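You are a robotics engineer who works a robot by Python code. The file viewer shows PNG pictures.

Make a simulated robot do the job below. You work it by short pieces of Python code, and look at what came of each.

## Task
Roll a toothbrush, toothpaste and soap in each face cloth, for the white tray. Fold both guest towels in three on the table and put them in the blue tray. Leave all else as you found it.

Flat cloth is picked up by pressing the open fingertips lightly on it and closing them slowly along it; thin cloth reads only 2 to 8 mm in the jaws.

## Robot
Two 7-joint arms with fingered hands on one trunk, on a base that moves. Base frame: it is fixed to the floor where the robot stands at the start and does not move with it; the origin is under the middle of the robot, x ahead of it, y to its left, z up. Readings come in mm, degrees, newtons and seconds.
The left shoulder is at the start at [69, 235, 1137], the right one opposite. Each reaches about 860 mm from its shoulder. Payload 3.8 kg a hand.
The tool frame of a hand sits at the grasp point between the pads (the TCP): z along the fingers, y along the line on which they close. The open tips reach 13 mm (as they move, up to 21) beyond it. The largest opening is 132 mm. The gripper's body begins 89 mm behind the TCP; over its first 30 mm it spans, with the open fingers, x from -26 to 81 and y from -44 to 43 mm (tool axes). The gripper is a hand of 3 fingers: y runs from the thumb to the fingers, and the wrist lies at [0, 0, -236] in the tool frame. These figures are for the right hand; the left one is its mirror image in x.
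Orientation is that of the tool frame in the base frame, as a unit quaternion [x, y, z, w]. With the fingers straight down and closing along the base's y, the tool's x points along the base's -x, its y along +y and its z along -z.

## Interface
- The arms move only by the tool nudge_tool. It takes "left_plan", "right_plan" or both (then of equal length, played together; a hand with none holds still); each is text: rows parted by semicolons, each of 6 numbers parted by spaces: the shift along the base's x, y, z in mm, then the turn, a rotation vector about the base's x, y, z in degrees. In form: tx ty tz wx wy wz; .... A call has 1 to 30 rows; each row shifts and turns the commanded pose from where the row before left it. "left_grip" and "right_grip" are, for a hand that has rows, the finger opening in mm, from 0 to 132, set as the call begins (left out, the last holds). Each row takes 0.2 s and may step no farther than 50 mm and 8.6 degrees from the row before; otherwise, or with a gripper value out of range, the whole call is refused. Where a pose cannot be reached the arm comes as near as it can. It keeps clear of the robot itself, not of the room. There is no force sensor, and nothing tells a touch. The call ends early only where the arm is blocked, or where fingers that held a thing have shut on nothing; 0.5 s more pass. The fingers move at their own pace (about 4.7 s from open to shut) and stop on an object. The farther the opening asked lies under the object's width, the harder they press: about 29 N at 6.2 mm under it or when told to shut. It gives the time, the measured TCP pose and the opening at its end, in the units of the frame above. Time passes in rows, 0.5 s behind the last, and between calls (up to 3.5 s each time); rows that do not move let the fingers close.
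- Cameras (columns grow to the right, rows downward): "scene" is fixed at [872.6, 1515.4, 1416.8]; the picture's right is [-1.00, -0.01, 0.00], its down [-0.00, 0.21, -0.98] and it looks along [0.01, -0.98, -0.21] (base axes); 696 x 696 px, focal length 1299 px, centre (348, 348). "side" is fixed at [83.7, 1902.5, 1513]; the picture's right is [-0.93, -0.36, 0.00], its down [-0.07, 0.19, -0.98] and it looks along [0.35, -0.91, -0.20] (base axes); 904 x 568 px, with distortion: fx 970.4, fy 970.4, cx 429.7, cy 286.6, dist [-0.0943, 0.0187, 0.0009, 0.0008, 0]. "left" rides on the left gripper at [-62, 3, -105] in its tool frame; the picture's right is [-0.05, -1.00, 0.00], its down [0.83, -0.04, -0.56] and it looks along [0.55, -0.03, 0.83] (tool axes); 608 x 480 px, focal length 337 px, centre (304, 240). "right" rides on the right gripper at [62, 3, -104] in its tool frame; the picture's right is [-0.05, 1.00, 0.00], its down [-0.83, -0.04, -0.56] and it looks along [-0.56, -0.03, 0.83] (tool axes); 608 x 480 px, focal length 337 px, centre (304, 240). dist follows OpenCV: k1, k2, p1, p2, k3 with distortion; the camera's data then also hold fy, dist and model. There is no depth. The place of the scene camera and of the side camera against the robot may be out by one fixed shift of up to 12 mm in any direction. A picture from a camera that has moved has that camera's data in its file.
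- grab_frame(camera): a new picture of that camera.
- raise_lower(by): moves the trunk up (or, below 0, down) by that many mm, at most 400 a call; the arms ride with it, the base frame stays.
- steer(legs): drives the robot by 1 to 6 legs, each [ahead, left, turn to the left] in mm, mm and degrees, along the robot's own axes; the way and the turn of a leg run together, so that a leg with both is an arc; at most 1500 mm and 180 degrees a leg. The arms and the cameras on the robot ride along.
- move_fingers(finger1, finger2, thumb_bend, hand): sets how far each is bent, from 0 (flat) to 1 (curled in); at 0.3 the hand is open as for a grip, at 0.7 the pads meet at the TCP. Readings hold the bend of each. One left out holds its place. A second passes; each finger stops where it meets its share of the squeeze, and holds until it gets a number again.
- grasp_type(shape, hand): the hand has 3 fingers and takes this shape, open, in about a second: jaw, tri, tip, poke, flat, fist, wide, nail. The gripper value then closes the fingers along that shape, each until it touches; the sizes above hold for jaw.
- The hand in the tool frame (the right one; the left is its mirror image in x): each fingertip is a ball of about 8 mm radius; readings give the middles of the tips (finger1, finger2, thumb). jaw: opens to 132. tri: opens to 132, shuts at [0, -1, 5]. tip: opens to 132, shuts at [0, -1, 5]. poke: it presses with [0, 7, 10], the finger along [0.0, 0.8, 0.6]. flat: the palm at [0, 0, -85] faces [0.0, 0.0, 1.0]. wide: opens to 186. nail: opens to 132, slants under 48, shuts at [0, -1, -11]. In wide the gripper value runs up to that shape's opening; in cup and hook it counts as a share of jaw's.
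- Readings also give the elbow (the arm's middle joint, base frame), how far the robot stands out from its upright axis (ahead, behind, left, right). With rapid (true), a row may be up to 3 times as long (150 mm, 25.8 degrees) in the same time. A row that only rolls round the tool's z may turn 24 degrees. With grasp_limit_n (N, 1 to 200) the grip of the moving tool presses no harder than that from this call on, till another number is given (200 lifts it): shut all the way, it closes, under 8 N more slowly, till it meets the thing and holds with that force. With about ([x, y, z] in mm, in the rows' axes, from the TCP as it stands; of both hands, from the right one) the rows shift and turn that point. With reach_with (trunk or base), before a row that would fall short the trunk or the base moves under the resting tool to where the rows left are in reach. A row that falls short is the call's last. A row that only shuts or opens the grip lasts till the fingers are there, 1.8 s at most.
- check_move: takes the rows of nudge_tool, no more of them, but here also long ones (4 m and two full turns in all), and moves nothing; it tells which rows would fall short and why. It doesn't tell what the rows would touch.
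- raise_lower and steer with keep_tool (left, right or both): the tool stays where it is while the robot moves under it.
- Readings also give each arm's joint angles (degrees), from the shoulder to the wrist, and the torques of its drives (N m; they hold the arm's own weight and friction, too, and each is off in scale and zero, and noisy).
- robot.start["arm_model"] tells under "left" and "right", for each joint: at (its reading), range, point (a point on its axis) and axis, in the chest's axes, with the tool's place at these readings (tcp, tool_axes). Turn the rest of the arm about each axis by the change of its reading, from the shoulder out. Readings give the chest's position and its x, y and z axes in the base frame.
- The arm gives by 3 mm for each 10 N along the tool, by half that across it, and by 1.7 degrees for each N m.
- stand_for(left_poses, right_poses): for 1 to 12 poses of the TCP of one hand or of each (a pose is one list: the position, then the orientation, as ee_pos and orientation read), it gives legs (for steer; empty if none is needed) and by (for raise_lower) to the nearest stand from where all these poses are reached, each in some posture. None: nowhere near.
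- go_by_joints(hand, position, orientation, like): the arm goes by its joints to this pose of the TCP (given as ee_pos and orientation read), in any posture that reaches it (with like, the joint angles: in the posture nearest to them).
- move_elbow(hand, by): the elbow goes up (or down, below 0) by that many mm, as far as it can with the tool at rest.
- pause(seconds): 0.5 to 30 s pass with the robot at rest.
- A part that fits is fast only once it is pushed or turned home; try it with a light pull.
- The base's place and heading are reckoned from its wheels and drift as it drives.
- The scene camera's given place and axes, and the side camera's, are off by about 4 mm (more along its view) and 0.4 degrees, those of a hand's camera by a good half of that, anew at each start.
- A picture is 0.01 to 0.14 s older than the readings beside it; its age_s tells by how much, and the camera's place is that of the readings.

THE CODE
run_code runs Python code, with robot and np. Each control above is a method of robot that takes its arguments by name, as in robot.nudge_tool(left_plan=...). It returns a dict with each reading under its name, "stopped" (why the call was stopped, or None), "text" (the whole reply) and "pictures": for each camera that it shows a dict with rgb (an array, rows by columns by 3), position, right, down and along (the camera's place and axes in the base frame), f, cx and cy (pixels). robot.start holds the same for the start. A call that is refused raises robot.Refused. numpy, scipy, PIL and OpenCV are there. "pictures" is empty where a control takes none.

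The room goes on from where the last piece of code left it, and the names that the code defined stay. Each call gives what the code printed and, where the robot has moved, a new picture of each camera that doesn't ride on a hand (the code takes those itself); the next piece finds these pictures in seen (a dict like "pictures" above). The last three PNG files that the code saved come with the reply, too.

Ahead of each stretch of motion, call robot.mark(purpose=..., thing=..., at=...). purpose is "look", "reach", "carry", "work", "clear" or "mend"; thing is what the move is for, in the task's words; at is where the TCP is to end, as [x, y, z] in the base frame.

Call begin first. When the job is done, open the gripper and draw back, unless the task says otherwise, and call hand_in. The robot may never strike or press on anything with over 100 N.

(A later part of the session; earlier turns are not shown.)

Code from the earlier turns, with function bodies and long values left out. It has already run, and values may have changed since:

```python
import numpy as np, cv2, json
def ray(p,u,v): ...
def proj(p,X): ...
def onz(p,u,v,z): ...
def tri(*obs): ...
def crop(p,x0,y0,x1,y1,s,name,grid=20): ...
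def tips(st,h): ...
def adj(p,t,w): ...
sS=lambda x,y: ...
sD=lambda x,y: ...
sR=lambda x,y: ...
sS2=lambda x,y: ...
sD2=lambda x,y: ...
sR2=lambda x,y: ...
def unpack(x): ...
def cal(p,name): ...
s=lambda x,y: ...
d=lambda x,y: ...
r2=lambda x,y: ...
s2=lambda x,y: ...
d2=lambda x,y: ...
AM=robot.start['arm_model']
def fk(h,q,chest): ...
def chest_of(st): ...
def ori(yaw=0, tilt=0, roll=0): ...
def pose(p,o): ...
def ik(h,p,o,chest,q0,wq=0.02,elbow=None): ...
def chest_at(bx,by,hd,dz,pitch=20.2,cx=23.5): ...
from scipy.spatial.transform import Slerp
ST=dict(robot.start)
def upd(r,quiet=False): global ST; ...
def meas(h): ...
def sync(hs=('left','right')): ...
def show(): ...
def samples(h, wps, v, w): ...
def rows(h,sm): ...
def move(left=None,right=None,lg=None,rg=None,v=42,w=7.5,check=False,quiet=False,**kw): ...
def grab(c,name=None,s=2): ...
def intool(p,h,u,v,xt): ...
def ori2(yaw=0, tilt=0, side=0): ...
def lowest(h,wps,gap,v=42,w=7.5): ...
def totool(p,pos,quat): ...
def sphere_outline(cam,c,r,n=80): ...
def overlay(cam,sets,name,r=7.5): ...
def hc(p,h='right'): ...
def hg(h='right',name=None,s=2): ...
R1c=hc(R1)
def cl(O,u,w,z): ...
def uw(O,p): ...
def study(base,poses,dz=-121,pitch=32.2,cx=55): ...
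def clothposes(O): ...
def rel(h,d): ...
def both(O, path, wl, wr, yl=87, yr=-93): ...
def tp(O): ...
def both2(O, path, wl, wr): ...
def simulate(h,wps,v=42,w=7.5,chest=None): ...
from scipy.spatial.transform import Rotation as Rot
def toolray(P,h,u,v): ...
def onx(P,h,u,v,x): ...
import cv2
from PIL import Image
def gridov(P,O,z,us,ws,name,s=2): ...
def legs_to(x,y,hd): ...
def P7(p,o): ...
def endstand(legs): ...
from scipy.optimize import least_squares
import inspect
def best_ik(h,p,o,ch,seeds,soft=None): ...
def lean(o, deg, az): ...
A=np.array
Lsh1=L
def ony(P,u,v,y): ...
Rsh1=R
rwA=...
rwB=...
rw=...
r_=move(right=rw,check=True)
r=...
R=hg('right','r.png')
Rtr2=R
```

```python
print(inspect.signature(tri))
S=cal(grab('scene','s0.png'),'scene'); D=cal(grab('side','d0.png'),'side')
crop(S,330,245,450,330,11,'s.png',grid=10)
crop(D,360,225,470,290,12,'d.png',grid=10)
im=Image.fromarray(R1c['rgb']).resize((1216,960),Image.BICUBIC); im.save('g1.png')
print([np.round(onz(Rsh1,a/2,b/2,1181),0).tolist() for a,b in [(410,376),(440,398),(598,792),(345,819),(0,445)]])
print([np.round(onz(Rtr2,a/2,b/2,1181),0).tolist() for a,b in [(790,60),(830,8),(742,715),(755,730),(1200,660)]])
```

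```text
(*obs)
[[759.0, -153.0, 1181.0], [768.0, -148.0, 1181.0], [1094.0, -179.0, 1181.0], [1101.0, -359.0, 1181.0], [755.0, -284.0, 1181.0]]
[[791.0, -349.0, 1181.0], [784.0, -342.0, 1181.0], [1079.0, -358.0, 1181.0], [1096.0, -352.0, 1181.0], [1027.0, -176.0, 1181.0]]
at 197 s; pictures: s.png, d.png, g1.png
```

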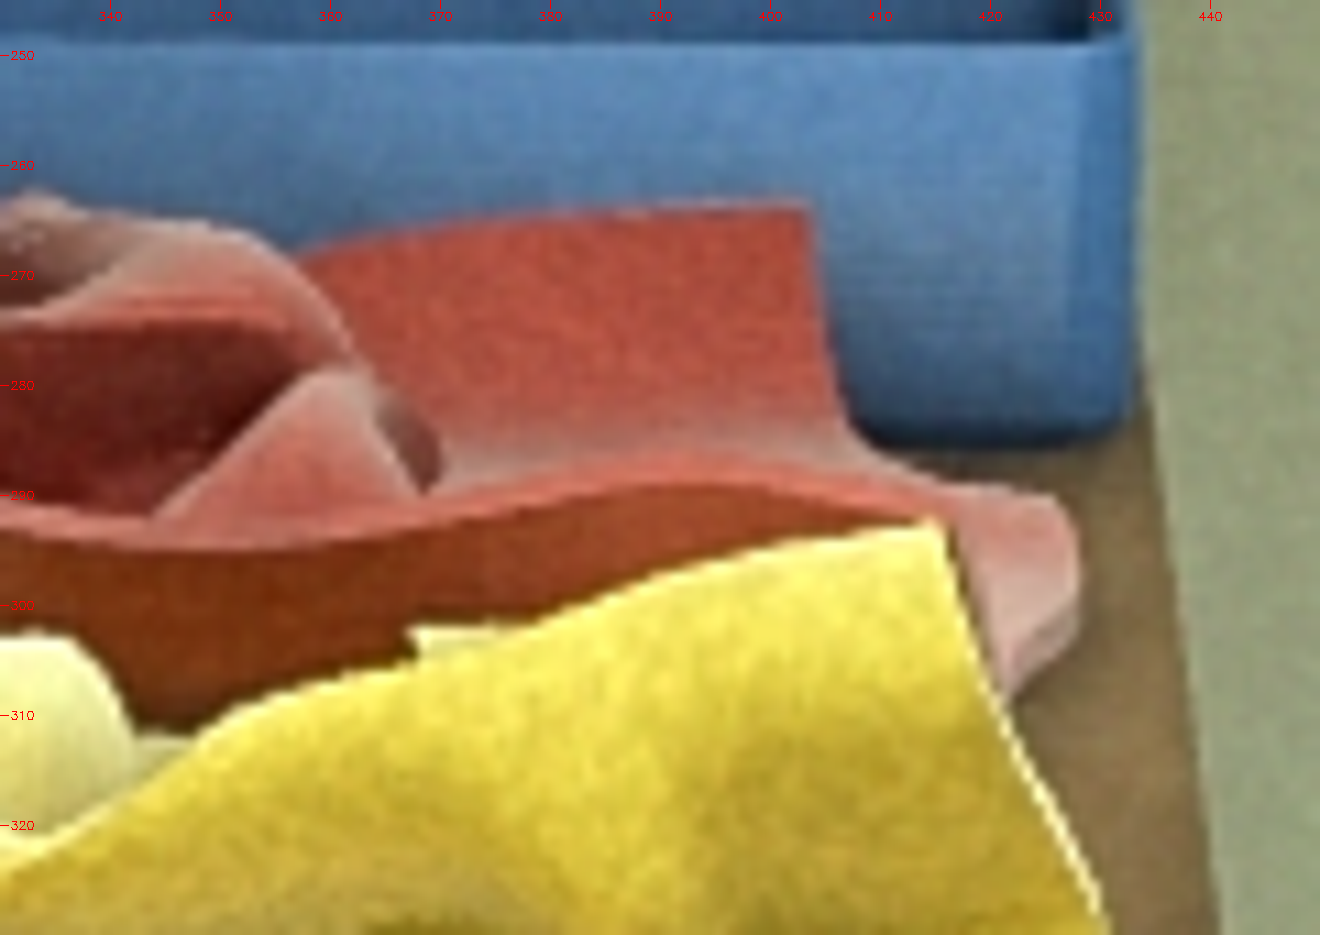

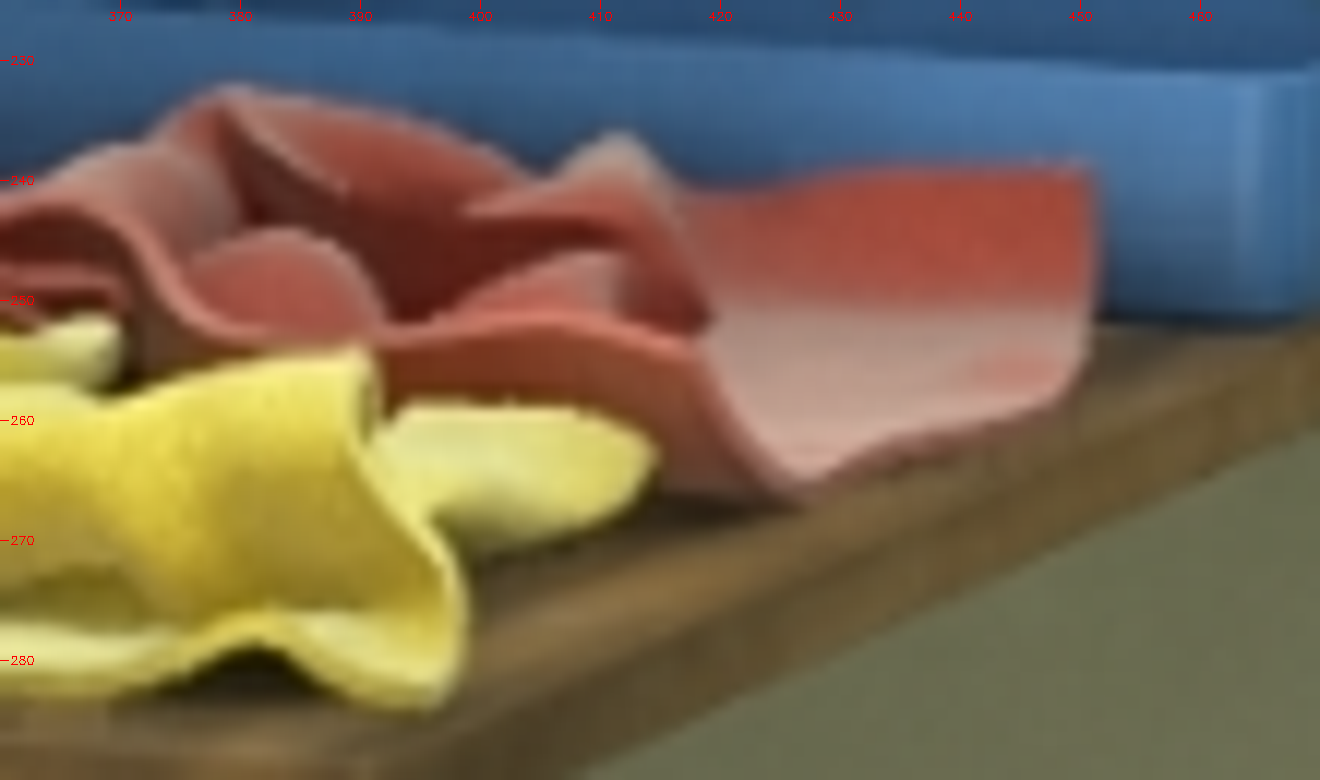

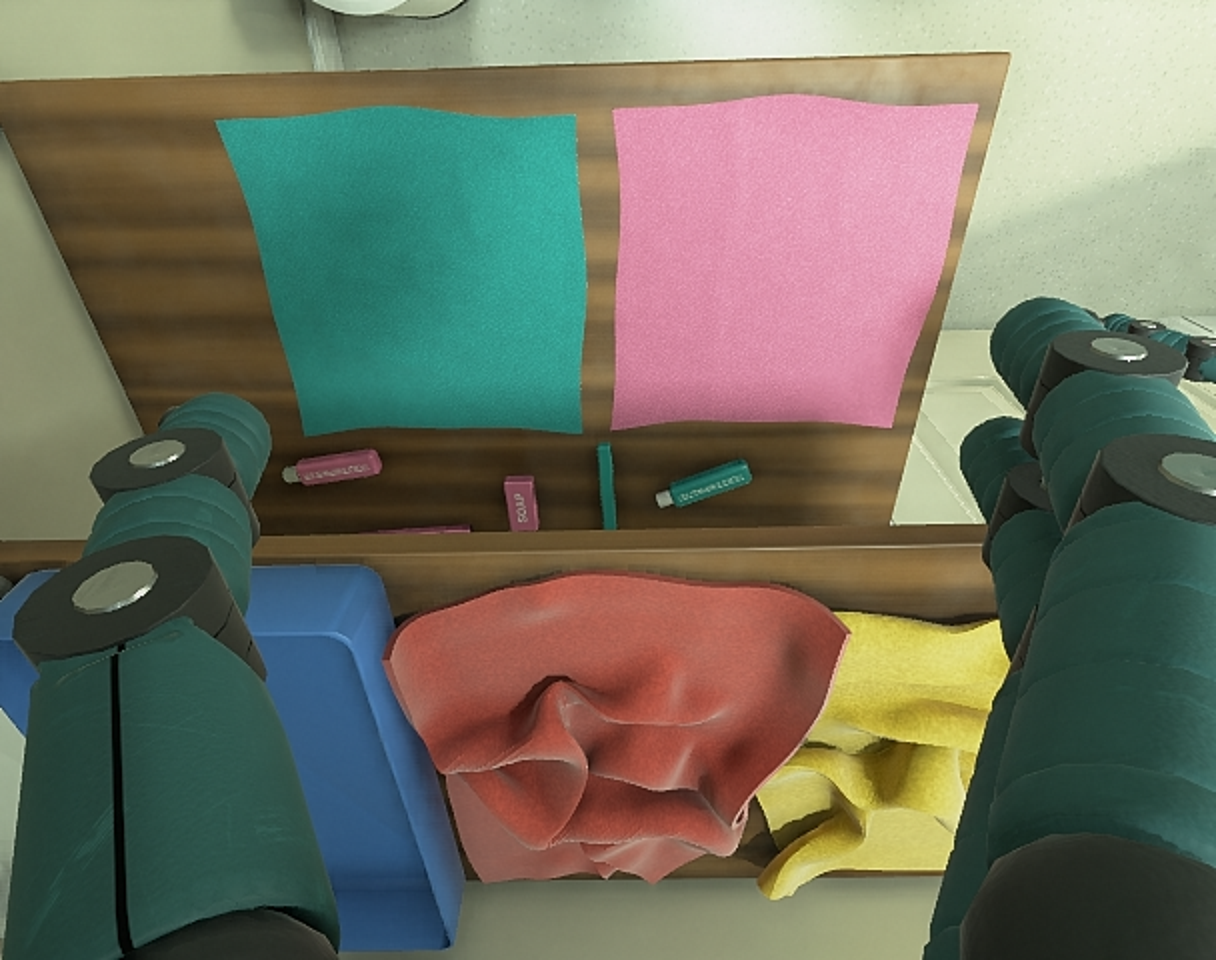

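```python
print('red NR',tri((S,403.5,263.7),(D,450.8,238.8),(Rsh1,233,247.5),(R1c,193,329)))
print('red NL',tri((D,418.5,254),(Rsh1,574,181),(R1c,425,315.5)))
print('red NL hand only',tri((Rsh1,574,181),(R1c,425,315.5)))
for z in (1135,1140):
  print(z,'R1c',[np.round(onz(R1c,a/2,b/2,z),0).tolist() for a,b in [(420,617),(470,597),(520,585),(600,574),(680,581),(760,587),(800,598)]])
  print(z,'Rsh1',[np.round(onz(Rsh1,a/2,b/2,z),0).tolist() for a,b in [(490,440),(560,402),(630,372),(720,337),(810,330),(960,322),(1020,316),(1080,330)]])
print('shelf edge',[np.round(onz(Rsh1,a/2,b/2,1131),0).tolist() for a,b in [(560,335),(900,272),(1200,222)]],[np.round(onz(R1c,a/2,b/2,1131),0).tolist() for a,b in [(400,553),(700,549),(980,545)]])
print('red far',[np.round(onz(R1c,a/2,b/2,1135),0).tolist() for a,b in [(482,881),(655,882),(735,850)]],[np.round(onz(Rsh1,a/2,b/2,1135),0).tolist() for a,b in [(618,728),(808,713),(925,675)]])
print('yellow',[np.round(onz(R1c,a/2,b/2,1136),0).tolist() for a,b in [(840,614),(940,626),(1000,621),(775,898)]])
print('yNL',tri((S,436,347),(D,396,283),(Lsh1,254,139)))
```

```text
red NR (array([ 828.3, -166.9, 1161.2]), [array([0.2, 0.1]), array([0.3, 0.2]), array([-0.5, -0.6]), array([0.2, 1.7])])
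red NL (array([ 818. ,   61.2, 1163.3]), [array([0.3, 0.2]), array([-0.2, -0.5]), array([0.3, 1. ])])
red NL hand only (array([ 817.8,   61.2, 1163. ]), [array([-0.4, -1. ]), array([0.2, 0.7])])
1135 R1c [[824.0, -155.0, 1135.0], [811.0, -126.0, 1135.0], [804.0, -99.0, 1135.0], [799.0, -58.0, 1135.0], [806.0, -18.0, 1135.0], [812.0, 23.0, 1135.0], [821.0, 44.0, 1135.0]]
1135 Rsh1 [[827.0, -160.0, 1135.0], [815.0, -127.0, 1135.0], [807.0, -99.0, 1135.0], [799.0, -65.0, 1135.0], [803.0, -35.0, 1135.0], [812.0, 15.0, 1135.0], [814.0, 35.0, 1135.0], [825.0, 57.0, 1135.0]]
1140 R1c [[819.0, -153.0, 1140.0], [807.0, -125.0, 1140.0], [800.0, -98.0, 1140.0], [795.0, -58.0, 1140.0], [802.0, -18.0, 1140.0], [808.0, 22.0, 1140.0], [816.0, 42.0, 1140.0]]
1140 Rsh1 [[823.0, -157.0, 1140.0], [811.0, -126.0, 1140.0], [803.0, -98.0, 1140.0], [796.0, -66.0, 1140.0], [800.0, -36.0, 1140.0], [808.0, 13.0, 1140.0], [810.0, 32.0, 1140.0], [821.0, 53.0, 1140.0]]
shelf edge [[788.0, -120.0, 1131.0], [790.0, -5.0, 1131.0], [794.0, 85.0, 1131.0]] [[784.0, -158.0, 1131.0], [789.0, -8.0, 1131.0], [794.0, 131.0, 1131.0]]
red far [[1101.0, -167.0, 1135.0], [1108.0, -37.0, 1135.0], [1065.0, 22.0, 1135.0]] [[1108.0, -168.0, 1135.0], [1116.0, -39.0, 1135.0], [1078.0, 33.0, 1135.0]]
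yellow [[833.0, 66.0, 1136.0], [844.0, 120.0, 1136.0], [842.0, 150.0, 1136.0], [1135.0, 55.0, 1136.0]]
yNL (array([ 804.2,  220.1, 1132.8]), [array([ 1.2, -0.6]), array([-0.8,  0.4]), array([-0.8,  0.4])])
at 197 s; pictures: none, as the robot has not moved
```

```python
def ik2(h,p,o,ch,q0,wq=0.01):
    rng=np.array(AM[h]['range']); Rm=o.as_matrix(); q0=np.clip(np.array(q0,float),rng[:,0]+.5,rng[:,1]-.5)
    def res(q):
        t,Rt,pts,ax=fk(h,q,ch)
        e=Rot.from_matrix(Rt@Rm.T).as_rotvec()
        m=np.minimum(q-rng[:,0],rng[:,1]-q)
        return np.concatenate([(t-p),e*400,0.02*np.maximum(0,18-m)**1.5,wq*(q-q0)])
    r_=least_squares(res,q0,bounds=(rng[:,0],rng[:,1]),max_nfev=80)
    q=r_.x; t,Rt,pts,ax=fk(h,q,ch)
    m=np.minimum(q-rng[:,0],rng[:,1]-q)
    return q,np.linalg.norm(t-p),m.min(),pts[3],pts[5]
def seq(h,poses,ch,q0,sub=3,show=True,start=None):
    q=np.array(q0,float); prev=start
    for p,o in poses:
        p=np.array(p,float)
        if prev is not None:
            sl=Slerp([0,1],Rot.concatenate([prev[1],o]))
            for f in np.linspace(0,1,sub+1)[1:-1]:
                q=ik2(h,prev[0]+(p-prev[0])*f,sl(f),ch,q)[0]
        q,e,m,el,wr=ik2(h,p,o,ch,q); prev=(p,o)
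        if show: print('  ',h[0],np.round(p),'e %.1f m %.0f'%(e,m),np.round(q),'el',np.round(el),'wr',np.round(wr))
    return q
def TOP(bx,by,hd): return chest_at(bx,by,hd,54,7.8,-15.5)
def oL(t,out=0,yaw=88): return lean(lean(ori2(yaw,0,0),out,90),t,178)
def oR(t,out=0,yaw=-92): return lean(lean(ori2(yaw,0,0),out,-90),t,178)
for nm,ch,yc in (('top 2',TOP(334,110,2),90),('top -12',TOP(334,110,-12),40)):
    print(nm)
    seq('left',[((828,25,1148),oL(4,3,80)),((790,25,1230),oL(25,5)),((715,yc+40,1480),oL(70,10)),((585,yc+85,1220),oL(25,10)),((750,yc+85,1050),oL(50,10)),((890,yc+85,930),oL(60,10)),((730,yc+85,830),oL(35,5))],ch,ST['left_joint angles'],start=meas('left'))
    seq('right',[((832,-128,1148),oR(2,0,-72)),((790,-135,1230),oR(25,5)),((715,yc-130,1480),oR(70,10)),((585,yc-85,1220),oR(25,10)),((750,yc-85,1050),oR(50,10)),((890,yc-85,930),oR(60,10)),((730,yc-85,830),oR(35,5))],ch,ST['right_joint angles'],start=meas('right'))
```

```text
top 2
   l [ 828.   25. 1148.] e 0.0 m 17 [118.  17. -69.  53. -78.  98.  52.] el [ 651.  279. 1309.] wr [ 812.   38. 1383.]
   l [ 790.   25. 1230.] e 0.0 m 22 [125.  29. -67.  82. -86.  93.  77.] el [ 633.  332. 1366.] wr [ 691.   49. 1443.]
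   l [ 715.  130. 1480.] e 0.0 m 21 [ 141.   55.  -56.  108. -102.   94.   77.] el [ 536.  454. 1449.] wr [ 497.  179. 1558.]
   l [ 585.  175. 1220.] e 0.0 m 9 [120.  59. -46. 135. -66.  95. 105.] el [ 581.  498. 1374.] wr [ 487.  220. 1430.]
   l [ 750.  175. 1050.] e 0.0 m 1 [  72.   45.  -54.  143. -144.  101.   87.] el [ 626.  506. 1120.] wr [ 572.  222. 1198.]
   l [890. 175. 930.] e 11.4 m 0 [ 108.   39. -119.  113. -164.   60.  131.] el [ 660.  422. 1268.] wr [ 694.  209. 1061.]
   l [730. 175. 830.] e 0.0 m 13 [ 100.   35. -118.  126. -151.   67.  132.] el [ 669.  414. 1218.] wr [ 595.  200. 1022.]
   r [ 832. -128. 1148.] e 0.0 m 25 [123.  69. -98.  87. 117. -90.  24.] el [ 585. -306. 1361.] wr [ 824. -128. 1384.]
   r [ 790. -135. 1230.] e 0.0 m 33 [135.  87. -94. 111. 108. -82.  53.] el [ 497. -369. 1372.] wr [ 690. -152. 1444.]
   r [ 715.  -40. 1480.] e 0.0 m 17 [153.  82. -75. 117.  90. -86.  69.] el [ 464. -340. 1428.] wr [ 495.  -73. 1561.]
   r [ 585.    5. 1220.] e 0.0 m 4 [131.  76. -58. 140. 122. -88. 102.] el [ 532. -326. 1397.] wr [ 487.  -33. 1432.]
   r [ 750.    5. 1050.] e 16.0 m 0 [  53.   37.  -32.  144.   29. -115.   68.] el [ 612. -259. 1021.] wr [ 588.  -23. 1203.]
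   r [890.   5. 930.] e 0.0 m 25 [ 40.  38. -41. 119.   3. -73.  62.] el [ 552. -284.  970.] wr [ 688.  -29. 1048.]
   r [730.   5. 830.] e 0.0 m 13 [ 27.  33. -45. 131.   9. -97.  64.] el [ 492. -272.  921.] wr [ 595.  -11. 1023.]
top -12
   l [ 828.   25. 1148.] e 0.0 m 17 [113.  37. -71.  74. -76.  98.  65.] el [ 712.  311. 1313.] wr [ 812.   38. 1383.]
   l [ 790.   25. 1230.] e 0.0 m 19 [123.  44. -69.  94. -85.  96.  87.] el [ 686.  339. 1370.] wr [ 691.   49. 1443.]
   l [ 715.   80. 1480.] e 0.0 m 17 [152.  57. -71. 108. -98.  98.  85.] el [ 572.  407. 1478.] wr [ 497.  129. 1558.]
   l [ 585.  125. 1220.] e 0.0 m 8 [136.  62. -61. 136. -61.  89. 117.] el [ 623.  436. 1426.] wr [ 487.  170. 1430.]
   l [ 750.  125. 1050.] e 13.2 m 0 [  72.   44.  -53.  144. -145.  115.   96.] el [ 713.  416. 1114.] wr [ 583.  161. 1200.]
   l [890. 125. 930.] e 0.5 m 0 [ 122.   30. -144.  120. -164.   66.  163.] el [ 704.  279. 1325.] wr [ 689.  172. 1045.]
   l [730. 125. 830.] e 0.0 m 14 [ 109.   30. -129.  130. -147.   69.  155.] el [ 725.  286. 1255.] wr [ 595.  150. 1022.]
   r [ 832. -128. 1148.] e 0.0 m 22 [120.  48. -91.  69. 116. -93.  15.] el [ 563. -269. 1348.] wr [ 824. -128. 1384.]
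   r [ 790. -135. 1230.] e 0.0 m 37 [128.  69. -87.  99. 109. -78.  47.] el [ 469. -344. 1383.] wr [ 690. -152. 1444.]
   r [ 715.  -90. 1480.] e 0.0 m 23 [147.  80. -74. 112.  92. -71.  59.] el [ 375. -359. 1421.] wr [ 495. -123. 1561.]
   r [ 585.  -45. 1220.] e 0.0 m 8 [137.  79. -73. 136. 121. -77.  79.] el [ 400. -367. 1401.] wr [ 487.  -83. 1432.]
   r [ 750.  -45. 1050.] e 0.0 m 4 [ 63.  48. -43. 140.  39. -93.  72.] el [ 521. -354. 1091.] wr [ 571.  -80. 1201.]
   r [890. -45. 930.] e 0.0 m 35 [ 54.  38. -54. 109.  12. -61.  64.] el [ 509. -317. 1016.] wr [ 688.  -79. 1048.]
   r [730. -45. 830.] e 0.0 m 19 [ 45.  41. -59. 125.  22. -83.  69.] el [ 468. -330.  989.] wr [ 595.  -61. 1023.]
at 197 s; pictures: none, as the robot has not moved
```

```python
for nm,ch,yc in (('top 2',TOP(334,110,2),80),):
    print(nm)
    seq('left',[((828,25,1148),oL(4,3,80)),((780,30,1260),oL(25,5)),((700,yc+30,1465),oL(55,5)),((620,yc+75,1320),oL(30,0)),((590,yc+85,1220),oL(12,0)),((720,yc+85,1080),oL(15,5)),((800,yc+85,1005),oL(38,14)),((870,yc+85,930),oL(46,18)),((800,yc+85,880),oL(35,10)),((745,yc+85,830),oL(20,3)),((625,yc+100,817),oL(0,0)),((745,yc+100,930),oL(20,10)),((820,yc+100,900),oL(32,12)),((850,yc+100,840),oL(28,10)),((760,yc+85,820),oL(0,0))],ch,ST['left_joint angles'],start=meas('left'))
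    seq('right',[((832,-128,1148),oR(2,0,-72)),((780,-135,1260),oR(25,0)),((700,yc-135,1465),oR(55,0)),((620,yc-95,1320),oR(30,0)),((590,yc-85,1220),oR(12,0)),((720,yc-85,1080),oR(15,0)),((800,yc-85,1005),oR(40,0)),((870,yc-85,930),oR(48,0)),((800,yc-85,880),oR(35,0)),((745,yc-85,830),oR(20,0)),((625,yc-100,817),oR(0,0)),((745,yc-100,930),oR(20,0)),((820,yc-100,900),oR(34,0)),((850,yc-100,840),oR(30,0)),((760,yc-85,820),oR(0,0))],ch,ST['right_joint angles'],start=meas('right'))
```

```text
top 2
   l [ 828.   25. 1148.] e 0.0 m 17 [118.  17. -69.  53. -78.  98.  52.] el [ 651.  279. 1309.] wr [ 812.   38. 1383.]
   l [ 780.   30. 1260.] e 0.0 m 20 [128.  29. -66.  80. -84.  95.  76.] el [ 624.  333. 1381.] wr [ 681.   54. 1473.]
   l [ 700.  110. 1465.] e 0.0 m 17 [149.  48. -65.  94. -87.  98.  76.] el [ 517.  411. 1479.] wr [ 508.  137. 1599.]
   l [ 620.  155. 1320.] e 0.0 m 18 [147.  56. -69. 113. -61.  97.  90.] el [ 515.  452. 1466.] wr [ 502.  159. 1525.]
   l [ 590.  165. 1220.] e 0.0 m 23 [137.  57. -71. 121. -53.  90.  94.] el [ 550.  465. 1432.] wr [ 541.  167. 1451.]
   l [ 720.  165. 1080.] e 0.0 m 24 [118.  55. -84. 120. -81.  74.  86.] el [ 609.  480. 1346.] wr [ 659.  188. 1307.]
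   l [ 800.  165. 1005.] e 0.0 m 17 [ 102.   56.  -90.  127. -128.   61.   99.] el [ 623.  512. 1269.] wr [ 659.  227. 1184.]
   l [870. 165. 930.] e 0.0 m 14 [  84.   52.  -87.  114. -150.   52.   95.] el [ 628.  517. 1174.] wr [ 709.  244. 1084.]
   l [800. 165. 880.] e 0.0 m 22 [  84.   47.  -90.  119. -142.   66.   99.] el [ 640.  494. 1162.] wr [ 667.  211. 1070.]
   l [745. 165. 830.] e 0.0 m 28 [  84.   40.  -91.  116. -127.   71.   97.] el [ 652.  463. 1148.] wr [ 664.  180. 1052.]
   l [625. 180. 817.] e 0.0 m 21 [  82.   40.  -91.  123. -109.   75.   98.] el [ 649.  466. 1138.] wr [ 625.  180. 1053.]
   l [745. 180. 930.] e 0.0 m 19 [  89.   53.  -82.  125. -115.   69.   91.] el [ 630.  515. 1205.] wr [ 666.  224. 1148.]
   l [820. 180. 900.] e 0.0 m 27 [  84.   51.  -85.  117. -133.   61.   89.] el [ 630.  514. 1172.] wr [ 698.  233. 1095.]
   l [850. 180. 840.] e 0.0 m 34 [  81.   44.  -87.  103. -130.   56.   83.] el [ 640.  488. 1144.] wr [ 741.  225. 1045.]
   l [760. 165. 820.] e 0.0 m 41 [ 85.  35. -86.  94. -99.  74.  74.] el [ 661.  433. 1144.] wr [ 760.  165. 1056.]
   r [ 832. -128. 1148.] e 0.0 m 25 [123.  69. -98.  87. 117. -90.  24.] el [ 585. -306. 1361.] wr [ 824. -128. 1384.]
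   r [ 780. -135. 1260.] e 0.0 m 26 [139.  84. -94. 108. 108. -89.  55.] el [ 500. -355. 1389.] wr [ 680. -132. 1474.]
   r [ 700.  -55. 1465.] e 0.0 m 13 [ 156.   74.  -76.  106.   99. -102.   68.] el [ 474. -307. 1453.] wr [ 506.  -48. 1601.]
   r [ 620.  -15. 1320.] e 0.0 m 16 [153.  73. -78. 121. 124. -99.  87.] el [ 487. -301. 1451.] wr [ 502.  -11. 1525.]
   r [ 590.   -5. 1220.] e 0.0 m 15 [144.  72. -81. 129. 132. -89.  91.] el [ 518. -301. 1432.] wr [ 541.   -3. 1451.]
   r [ 720.   -5. 1080.] e 0.0 m 17 [125.  66. -94. 127. 101. -75.  88.] el [ 593. -288. 1370.] wr [ 659.   -3. 1308.]
   r [ 800.   -5. 1005.] e 0.0 m 12 [ 115.   58. -105.  132.   55.  -72.  113.] el [ 634. -265. 1324.] wr [ 648.    0. 1186.]
   r [870.  -5. 930.] e 0.0 m 25 [ 103.   50. -110.  119.   34.  -69.  118.] el [ 665. -243. 1258.] wr [ 694.    1. 1088.]
   r [800.  -5. 880.] e 0.0 m 20 [ 101.   50. -111.  124.   42.  -67.  118.] el [ 666. -245. 1245.] wr [ 665.   -0. 1074.]
   r [745.  -5. 830.] e 0.0 m 22 [  98.   49. -111.  122.   54.  -61.  112.] el [ 669. -244. 1228.] wr [ 664.   -2. 1052.]
   r [625. -20. 817.] e 0.0 m 13 [  98.   51. -114.  131.   70.  -56.  108.] el [ 663. -259. 1230.] wr [ 625.  -20. 1053.]
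   r [745. -20. 930.] e 0.0 m 14 [ 115.   57. -114.  130.   70.  -58.  105.] el [ 636. -263. 1321.] wr [ 664.  -17. 1152.]
   r [820. -20. 900.] e 0.0 m 22 [ 107.   52. -115.  122.   47.  -60.  115.] el [ 657. -249. 1280.] wr [ 688.  -15. 1096.]
   r [850. -20. 840.] e 0.0 m 30 [ 101.   47. -117.  109.   49.  -52.  109.] el [ 672. -233. 1242.] wr [ 732.  -16. 1045.]
   r [760.  -5. 820.] e 0.0 m 36 [  99.   47. -111.  103.   92.  -54.   78.] el [ 673. -232. 1231.] wr [ 760.   -5. 1056.]
at 197 s; pictures: none, as the robot has not moved
```

```python
qL=[118,50,-75,100,-85,85,85]; qR=[125,66,-94,120,100,-80,88]
for nm,ch in (('top -35',TOP(334,100,-35)),('top -48',TOP(334,100,-48)),('mid -42',chest_at(334,100,-42,0,20.2,23.5))):
    print(nm)
    for t in (30,42):
        seq('left',[((760,60,1300),lean(ori2(45,0,0),25,150)),((1015,-300,1290),lean(ori2(-2,0,0),t+10,135)),((1015,-225,1180),lean(ori2(-2,0,0),t,138))],ch,qL)
        seq('right',[((650,-60,1300),lean(ori2(-135,0,0),25,170)),((865,-295,1290),lean(ori2(-182,0,0),t+10,165)),((865,-220,1180),lean(ori2(-182,0,0),t,168))],ch,qR)
```

```text
top -35
   l [ 760.   60. 1300.] e 0.0 m 15 [138.  80. -78. 112. -66. 100.  54.] el [ 726.  382. 1401.] wr [ 674.  110. 1514.]
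   l [1015. -300. 1290.] e 45.8 m 9 [122.  19. -86.  11. -79.  68. -38.] el [ 688.   54. 1329.] wr [ 872. -153. 1444.]
   l [1015. -225. 1180.] e 8.9 m 9 [116.  21. -89.  11. -75.  74. -42.] el [ 713.   61. 1296.] wr [ 919. -138. 1381.]
   r [ 650.  -60. 1300.] e 0.0 m 26 [144.  46. -78.  97. 118. -84.  97.] el [ 355. -261. 1458.] wr [ 552.  -43. 1514.]
   r [ 865. -295. 1290.] e 0.0 m 42 [128.  36. -89.  52. 105. -68. 102.] el [ 434. -276. 1381.] wr [ 718. -256. 1471.]
   r [ 865. -220. 1180.] e 0.0 m 46 [124.  31. -92.  61. 105. -67. 113.] el [ 460. -266. 1354.] wr [ 749. -195. 1385.]
   l [ 760.   60. 1300.] e 0.0 m 15 [138.  80. -78. 112. -66. 100.  54.] el [ 726.  382. 1401.] wr [ 674.  110. 1514.]
   l [1015. -300. 1290.] e 11.8 m 9 [121.  19. -83.  11. -84.  57. -37.] el [ 690.   51. 1321.] wr [ 875. -158. 1428.]
   l [1015. -225. 1180.] e 0.0 m 47 [114.  39. -89.  49. -89.  59. -19.] el [ 765.  145. 1312.] wr [ 898. -119. 1356.]
   r [ 650.  -60. 1300.] e 0.0 m 26 [144.  46. -78.  97. 118. -84.  97.] el [ 355. -261. 1458.] wr [ 552.  -43. 1514.]
   r [ 865. -295. 1290.] e 0.0 m 43 [127.  45. -90.  72.  91. -55. 118.] el [ 398. -312. 1382.] wr [ 685. -247. 1435.]
   r [ 865. -220. 1180.] e 0.0 m 43 [124.  39. -93.  78.  91. -55. 129.] el [ 432. -297. 1359.] wr [ 710. -187. 1356.]
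top -48
   l [ 760.   60. 1300.] e 0.0 m 10 [155.  93. -93. 120. -63. 105.  60.] el [ 761.  366. 1388.] wr [ 674.  110. 1514.]
   l [1015. -300. 1290.] e 8.4 m 9 [122.  31. -92.  11. -77.  73. -38.] el [ 721.   18. 1341.] wr [ 901. -185. 1466.]
   l [1015. -225. 1180.] e 0.0 m 44 [117.  53. -97.  52. -78.  71. -21.] el [ 798.  119. 1333.] wr [ 927. -146. 1385.]
   r [ 650.  -60. 1300.] e 0.0 m 26 [144.  36. -75.  89. 119. -82.  88.] el [ 323. -226. 1455.] wr [ 552.  -43. 1514.]
   r [ 865. -295. 1290.] e 4.3 m 9 [130.   7. -84.  11. 112. -72.  79.] el [ 456. -168. 1344.] wr [ 713. -254. 1468.]
   r [ 865. -220. 1180.] e 0.0 m 31 [126.   8. -88.  33. 111. -70.  97.] el [ 456. -189. 1324.] wr [ 749. -195. 1385.]
   l [ 760.   60. 1300.] e 0.0 m 10 [155.  93. -93. 120. -63. 105.  60.] el [ 761.  366. 1388.] wr [ 674.  110. 1514.]
   l [1015. -300. 1290.] e 0.0 m 47 [122.  49. -96.  49. -89.  57. -14.] el [ 775.   99. 1358.] wr [ 883. -168. 1435.]
   l [1015. -225. 1180.] e 0.0 m 47 [ 118.   62. -100.   72.  -91.   57.   -6.] el [ 810.  166. 1341.] wr [ 898. -119. 1356.]
   r [ 650.  -60. 1300.] e 0.0 m 26 [144.  36. -75.  89. 119. -82.  88.] el [ 323. -226. 1455.] wr [ 552.  -43. 1514.]
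   r [ 865. -295. 1290.] e 0.0 m 42 [128.  26. -86.  52.  99. -53. 104.] el [ 394. -255. 1366.] wr [ 685. -247. 1435.]
   r [ 865. -220. 1180.] e 0.0 m 44 [125.  21. -90.  61.  98. -53. 116.] el [ 417. -244. 1343.] wr [ 710. -187. 1356.]
mid -42
   l [ 760.   60. 1300.] e 0.0 m 0 [165.  87. -80. 110. -59. 115.  59.] el [ 771.  338. 1347.] wr [ 674.  110. 1514.]
   l [1015. -300. 1290.] e 17.4 m 9 [140.  30. -84.  11. -86.  78. -38.] el [ 724.   17. 1309.] wr [ 895. -178. 1458.]
   l [1015. -225. 1180.] e 0.0 m 35 [132.  51. -88.  49. -83.  80. -23.] el [ 805.  110. 1289.] wr [ 927. -146. 1385.]
   r [ 650.  -60. 1300.] e 0.0 m 15 [155.  38. -63.  87. 115. -98.  96.] el [ 385. -260. 1394.] wr [ 552.  -43. 1514.]
   r [ 865. -295. 1290.] e 0.0 m 27 [143.  28. -75.  40.  97. -79.  97.] el [ 456. -261. 1328.] wr [ 718. -256. 1471.]
   r [ 865. -220. 1180.] e 0.0 m 32 [138.  26. -77.  55.  98. -79. 112.] el [ 473. -268. 1297.] wr [ 749. -195. 1385.]
   l [ 760.   60. 1300.] e 0.0 m 0 [165.  87. -80. 110. -59. 115.  59.] el [ 771.  338. 1347.] wr [ 674.  110. 1514.]
   l [1015. -300. 1290.] e 0.0 m 32 [138.  45. -86.  43. -92.  66. -19.] el [ 777.   83. 1312.] wr [ 883. -168. 1435.]
   l [1015. -225. 1180.] e 0.0 m 38 [132.  61. -90.  71. -93.  68.  -9.] el [ 823.  163. 1289.] wr [ 898. -119. 1356.]
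   r [ 650.  -60. 1300.] e 0.0 m 15 [155.  38. -63.  87. 115. -98.  96.] el [ 385. -260. 1394.] wr [ 552.  -43. 1514.]
   r [ 865. -295. 1290.] e 0.0 m 31 [139.  39. -74.  65.  86. -67. 113.] el [ 418. -316. 1319.] wr [ 685. -247. 1435.]
   r [ 865. -220. 1180.] e 0.0 m 35 [135.  34. -77.  74.  87. -68. 125.] el [ 444. -309. 1293.] wr [ 710. -187. 1356.]
at 197 s; pictures: none, as the robot has not moved
```

```python
lw=[(A([780,150,1250.]),lean(ori2(112,0,0),18,165),5),(A([825,50,1225.]),lean(ori2(88,0,0),10,160),4),(A([842,22,1190.]),oL(4,2,80),2)]
rw=[(A([825,-250,1235.]),lean(ori2(-36,0,0),10,180),5),(A([835,-140,1222.]),lean(ori2(-64,0,0),7,180),4),(A([843,-119,1190.]),oR(2,0,-72),2)]
r_=move(left=lw,right=rw,check=True)
simulate('left',lw); simulate('right',rw)
```

```text
11 rows: every row is in reach
left fingertips at the last pose, as now bent (base frame): [[815.0, 39.0, 1182.0], [810.0, 16.0, 1182.0], [874.0, 16.0, 1189.0]]
right fingertips at the last pose, as now bent (base frame): [[855.0, -102.0, 1186.0], [860.0, -125.0, 1187.0], [795.0, -134.0, 1185.0]]
   left [ 747.  250. 1276.] err 0.0 [118.  64. -56. 106. -76. 102. 120.] elb [ 573.  525. 1359.] wr [ 650.  268. 1490.]
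   left [ 755.  225. 1269.] err 0.0 [118.  59. -57. 103. -77. 102. 114.] elb [ 589.  504. 1359.] wr [ 665.  244. 1486.]
   left [ 764.  200. 1263.] err 0.0 [118.  55. -58.  99. -77. 102. 108.] elb [ 603.  481. 1358.] wr [ 680.  220. 1483.]
   left [ 772.  175. 1256.] err 0.0 [118.  50. -59.  95. -78. 102. 102.] elb [ 616.  457. 1357.] wr [ 695.  195. 1479.]
   left [ 780.  150. 1250.] err 0.0 [119.  45. -60.  90. -79. 102.  95.] elb [ 626.  430. 1356.] wr [ 710.  169. 1474.]
   left [ 791.  125. 1244.] err 0.0 [119.  40. -61.  83. -79. 102.  88.] elb [ 634.  402. 1353.] wr [ 729.  144. 1471.]
   left [ 802.  100. 1238.] err 0.0 [120.  34. -62.  76. -80. 102.  79.] elb [ 640.  372. 1350.] wr [ 748.  118. 1466.]
   left [ 814.   75. 1231.] err 0.0 [121.  28. -63.  67. -80. 103.  70.] elb [ 643.  338. 1348.] wr [ 767.   92. 1462.]
   left [ 825.   50. 1225.] err 0.0 [122.  22. -64.  56. -81. 103.  60.] elb [ 640.  299. 1345.] wr [ 786.   64. 1457.]
   left [ 834.   36. 1208.] err 0.0 [122.  16. -65.  47. -81. 104.  52.] elb [ 639.  272. 1335.] wr [ 806.   48. 1442.]
   left [ 842.   22. 1190.] err 0.0 [123.  10. -66.  34. -81. 105.  42.] elb [ 632.  235. 1325.] wr [ 826.   31. 1425.]
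   right [ 829. -358. 1243.] err 0.0 [ 114.   86.  -76.   70.   97. -107.  -68.] elb [ 523. -375. 1332.] wr [ 784. -338. 1474.]
   right [ 828. -331. 1241.] err 0.0 [ 114.   85.  -76.   73.   99. -107.  -57.] elb [ 526. -373. 1333.] wr [ 785. -316. 1473.]
   right [ 827. -304. 1239.] err 0.0 [ 114.   85.  -76.   76.  102. -107.  -46.] elb [ 530. -370. 1334.] wr [ 785. -294. 1471.]
   right [ 826. -277. 1237.] err 0.0 [ 115.   83.  -76.   79.  104. -106.  -36.] elb [ 534. -366. 1336.] wr [ 785. -272. 1469.]
   right [ 825. -250. 1235.] err 0.0 [ 115.   82.  -76.   81.  106. -105.  -25.] elb [ 539. -362. 1337.] wr [ 784. -250. 1467.]
   right [ 828. -222. 1232.] err 0.0 [ 116.   80.  -76.   82.  106. -105.  -14.] elb [ 551. -352. 1341.] wr [ 790. -222. 1465.]
   right [ 830. -195. 1228.] err 0.0 [ 116.   77.  -77.   83.  107. -105.   -4.] elb [ 562. -340. 1344.] wr [ 795. -194. 1462.]
   right [ 832. -168. 1225.] err 0.0 [ 117.   73.  -77.   83.  108. -104.    6.] elb [ 574. -327. 1347.] wr [ 801. -167. 1459.]
   right [ 835. -140. 1222.] err 0.0 [ 118.   70.  -78.   82.  109. -103.   16.] elb [ 586. -312. 1350.] wr [ 806. -140. 1456.]
   right [ 839. -130. 1206.] err 0.0 [ 117.   68.  -79.   81.  110. -103.   20.] elb [ 596. -302. 1346.] wr [ 820. -129. 1441.]
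   right [ 843. -119. 1190.] err 0.0 [ 116.   65.  -80.   79.  111. -103.   24.] elb [ 607. -292. 1341.] wr [ 835. -119. 1426.]
at 197 s; pictures: scene, side
```

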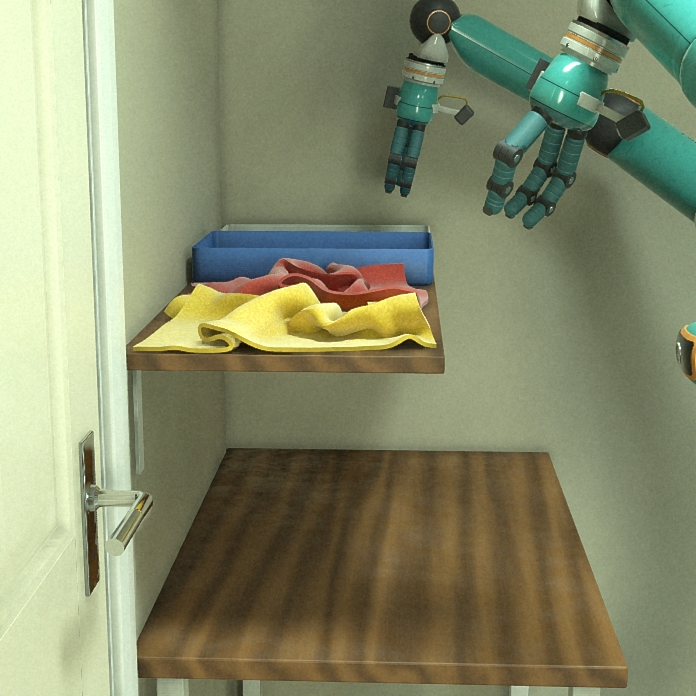

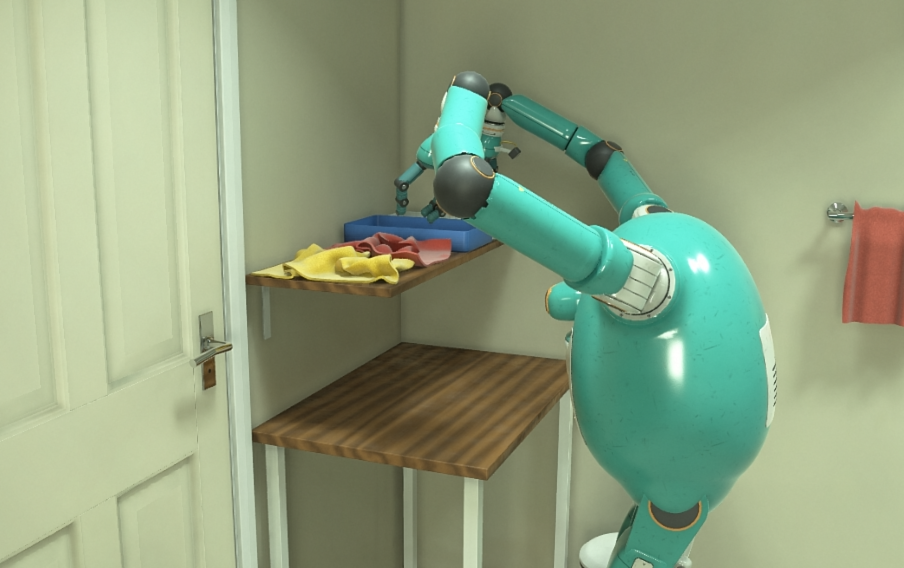

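```python
robot.mark(purpose="reach",thing="guest towel",at=[843,-119,1147])
r=move(left=lw[:1],right=rw[:1],lg=42,rg=42,quiet=True)
Lsh2=hg('left','l0.png'); Rsh2=hg('right','r0.png')
r=move(left=lw[1:],right=rw[1:])
L=hg('left','l.png'); R=hg('right','r.png'); Lsh3=L; Rsh3=R
```

```text
t 200.2 stopped None base [334.0, 110.1, 2.0] chest [318.0, 110.3, 1181.2]
left [ 841.5   21.8 1190.8] err [-0.5 -0.2  0.8] [ 0.2  0.1 -0.2] gap 41.3 q [123.4, 9.4, -65.9, 33.6, -81.6, 105.0, 41.2] elb [630.8, 233.0, 1324.9]
right [ 842.9 -118.7 1190.7] err [-0.1  0.3  0.7] [-0.   0.1 -0.2] gap 42.5 q [115.7, 64.8, -80.2, 78.4, 110.9, -103.3, 24.6] elb [607.1, -291.0, 1340.9]
at 200 s; pictures: scene, side, r0.png, l.png, r.png
```

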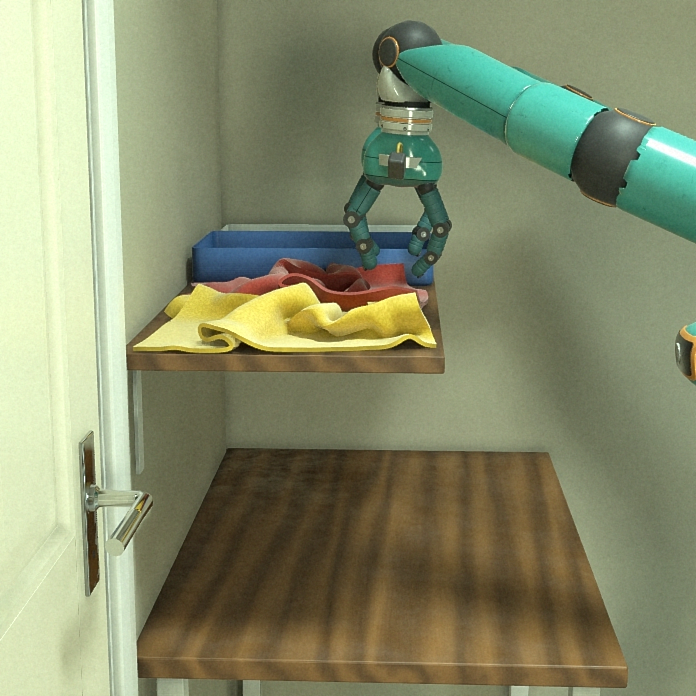

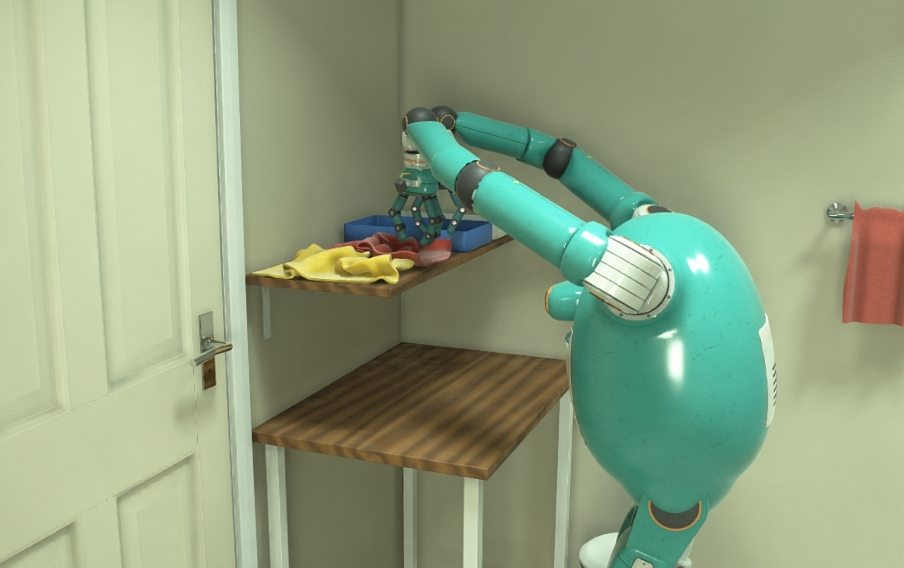

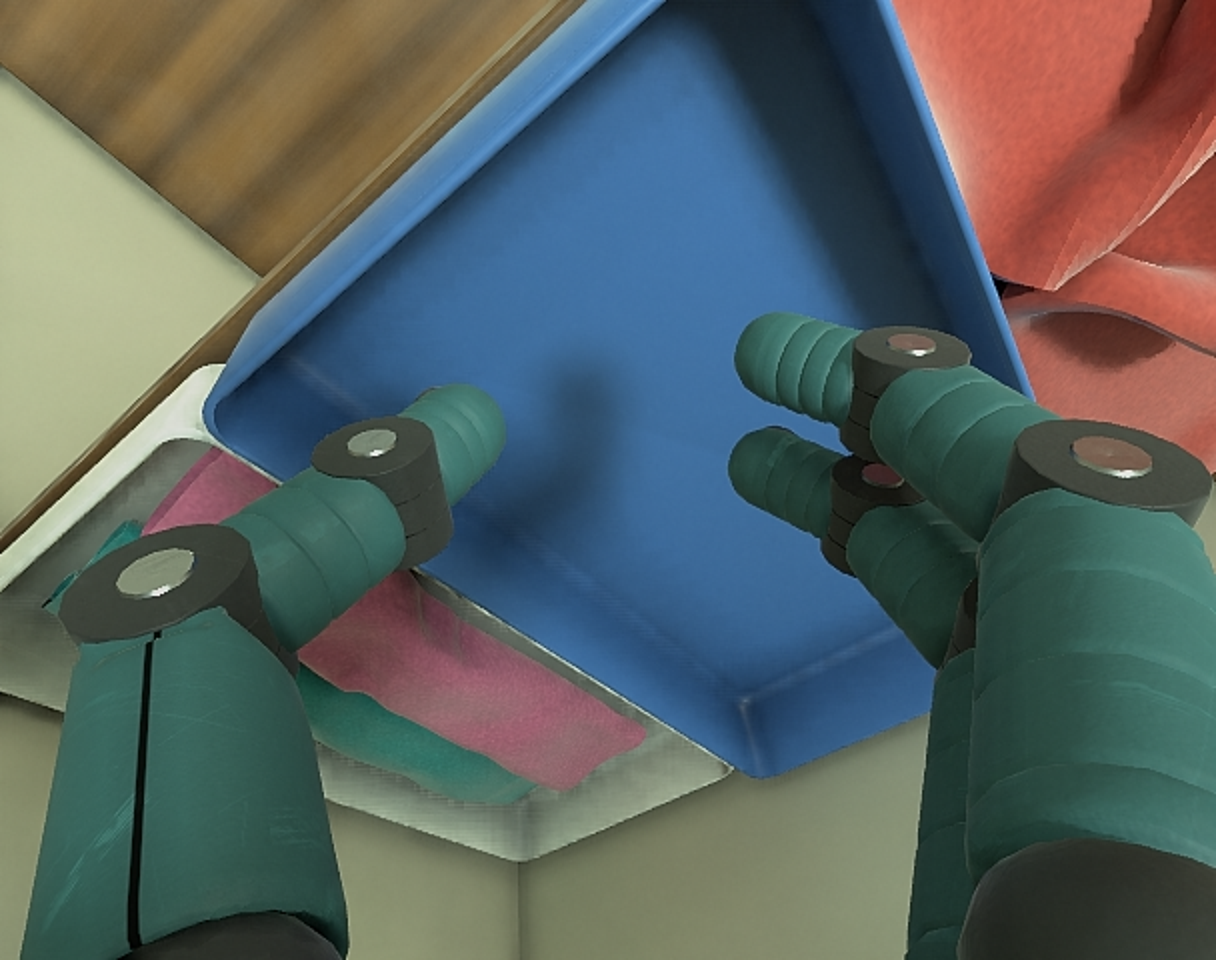

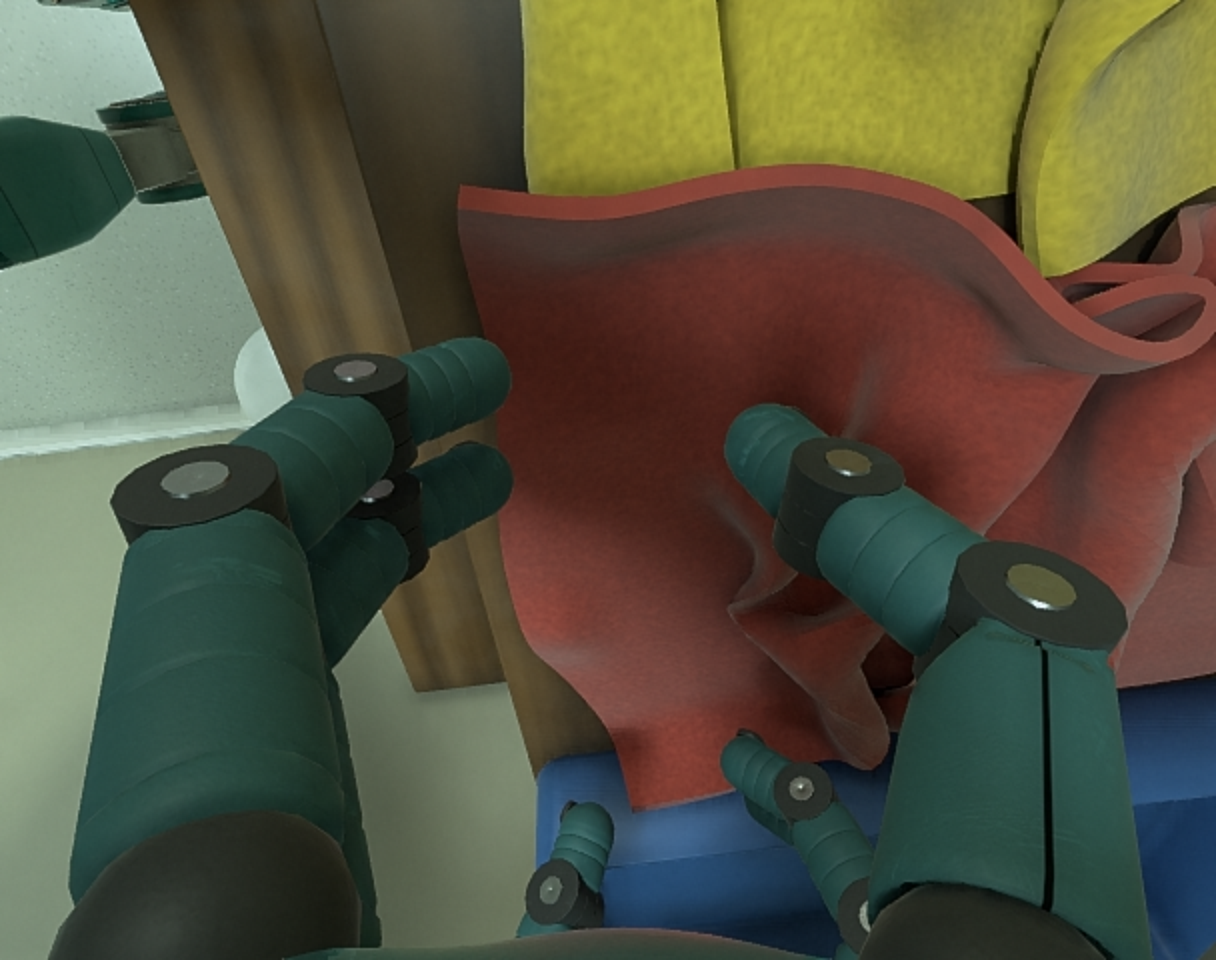

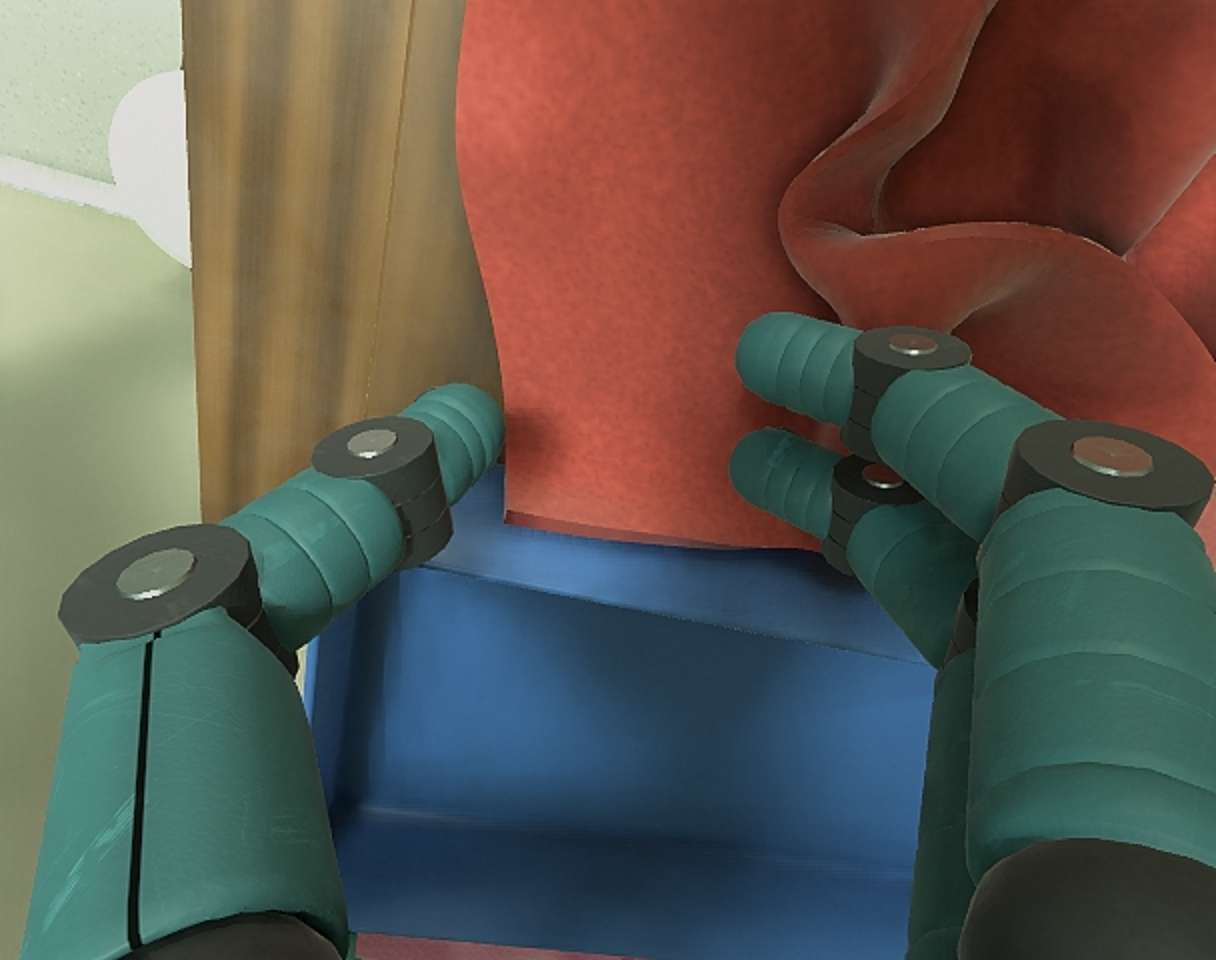

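```python
def tipov(P,poses,gap,name,zs=None,extra=()):
    im=cv2.resize(np.ascontiguousarray(P['rgb']),None,fx=2,fy=2,interpolation=cv2.INTER_CUBIC)
    for h,(p,o) in poses.items():
        for t in ([12,gap/2+8,5],[-12,gap/2+8,5],[0,-gap/2-8,4.5]):
            c=p+o.apply(t); c=c-[0,0,8]
            pts=[np.array(proj(P,c+[8*np.cos(a),8*np.sin(a),0]))*2 for a in np.linspace(0,2*np.pi,20)]
            cv2.polylines(im,[np.int32(pts)],True,(0,255,255),1)
            a=np.array(proj(P,c))*2; cv2.circle(im,(int(a[0]),int(a[1])),2,(255,255,255),-1)
    Image.fromarray(im).save(name)
pl={'left':(A([843,20,1149.]),oL(2,2,80)),'right':(A([847,-124,1149.]),oR(0,0,-72))}
tipov(L,pl,42,'g1.png'); tipov(R,pl,42,'g2.png')
print([np.round(onz(R,a/2,b/2,1136),0).tolist() for a,b in [(458,150),(468,230),(495,330),(503,420),(505,465)]])
print([np.round(onz(L,a/2,b/2,z),0).tolist() for a,b,z in [(460,187,1164),(465,250,1150),(482,330,1138),(500,520,1136),(530,645,1138),(605,725,1136)]])
im=Image.fromarray(Lsh2['rgb']).resize((1216,960),Image.BICUBIC); im.save('g3.png')
```

```text
[[801.0, -90.0, 1136.0], [806.0, -106.0, 1136.0], [815.0, -128.0, 1136.0], [822.0, -153.0, 1136.0], [825.0, -167.0, 1136.0]]
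[[820.0, 67.0, 1164.0], [816.0, 52.0, 1150.0], [813.0, 30.0, 1138.0], [804.0, -31.0, 1136.0], [802.0, -86.0, 1138.0], [822.0, -140.0, 1136.0]]
at 200 s; pictures: g1.png, g2.png, g3.png
```

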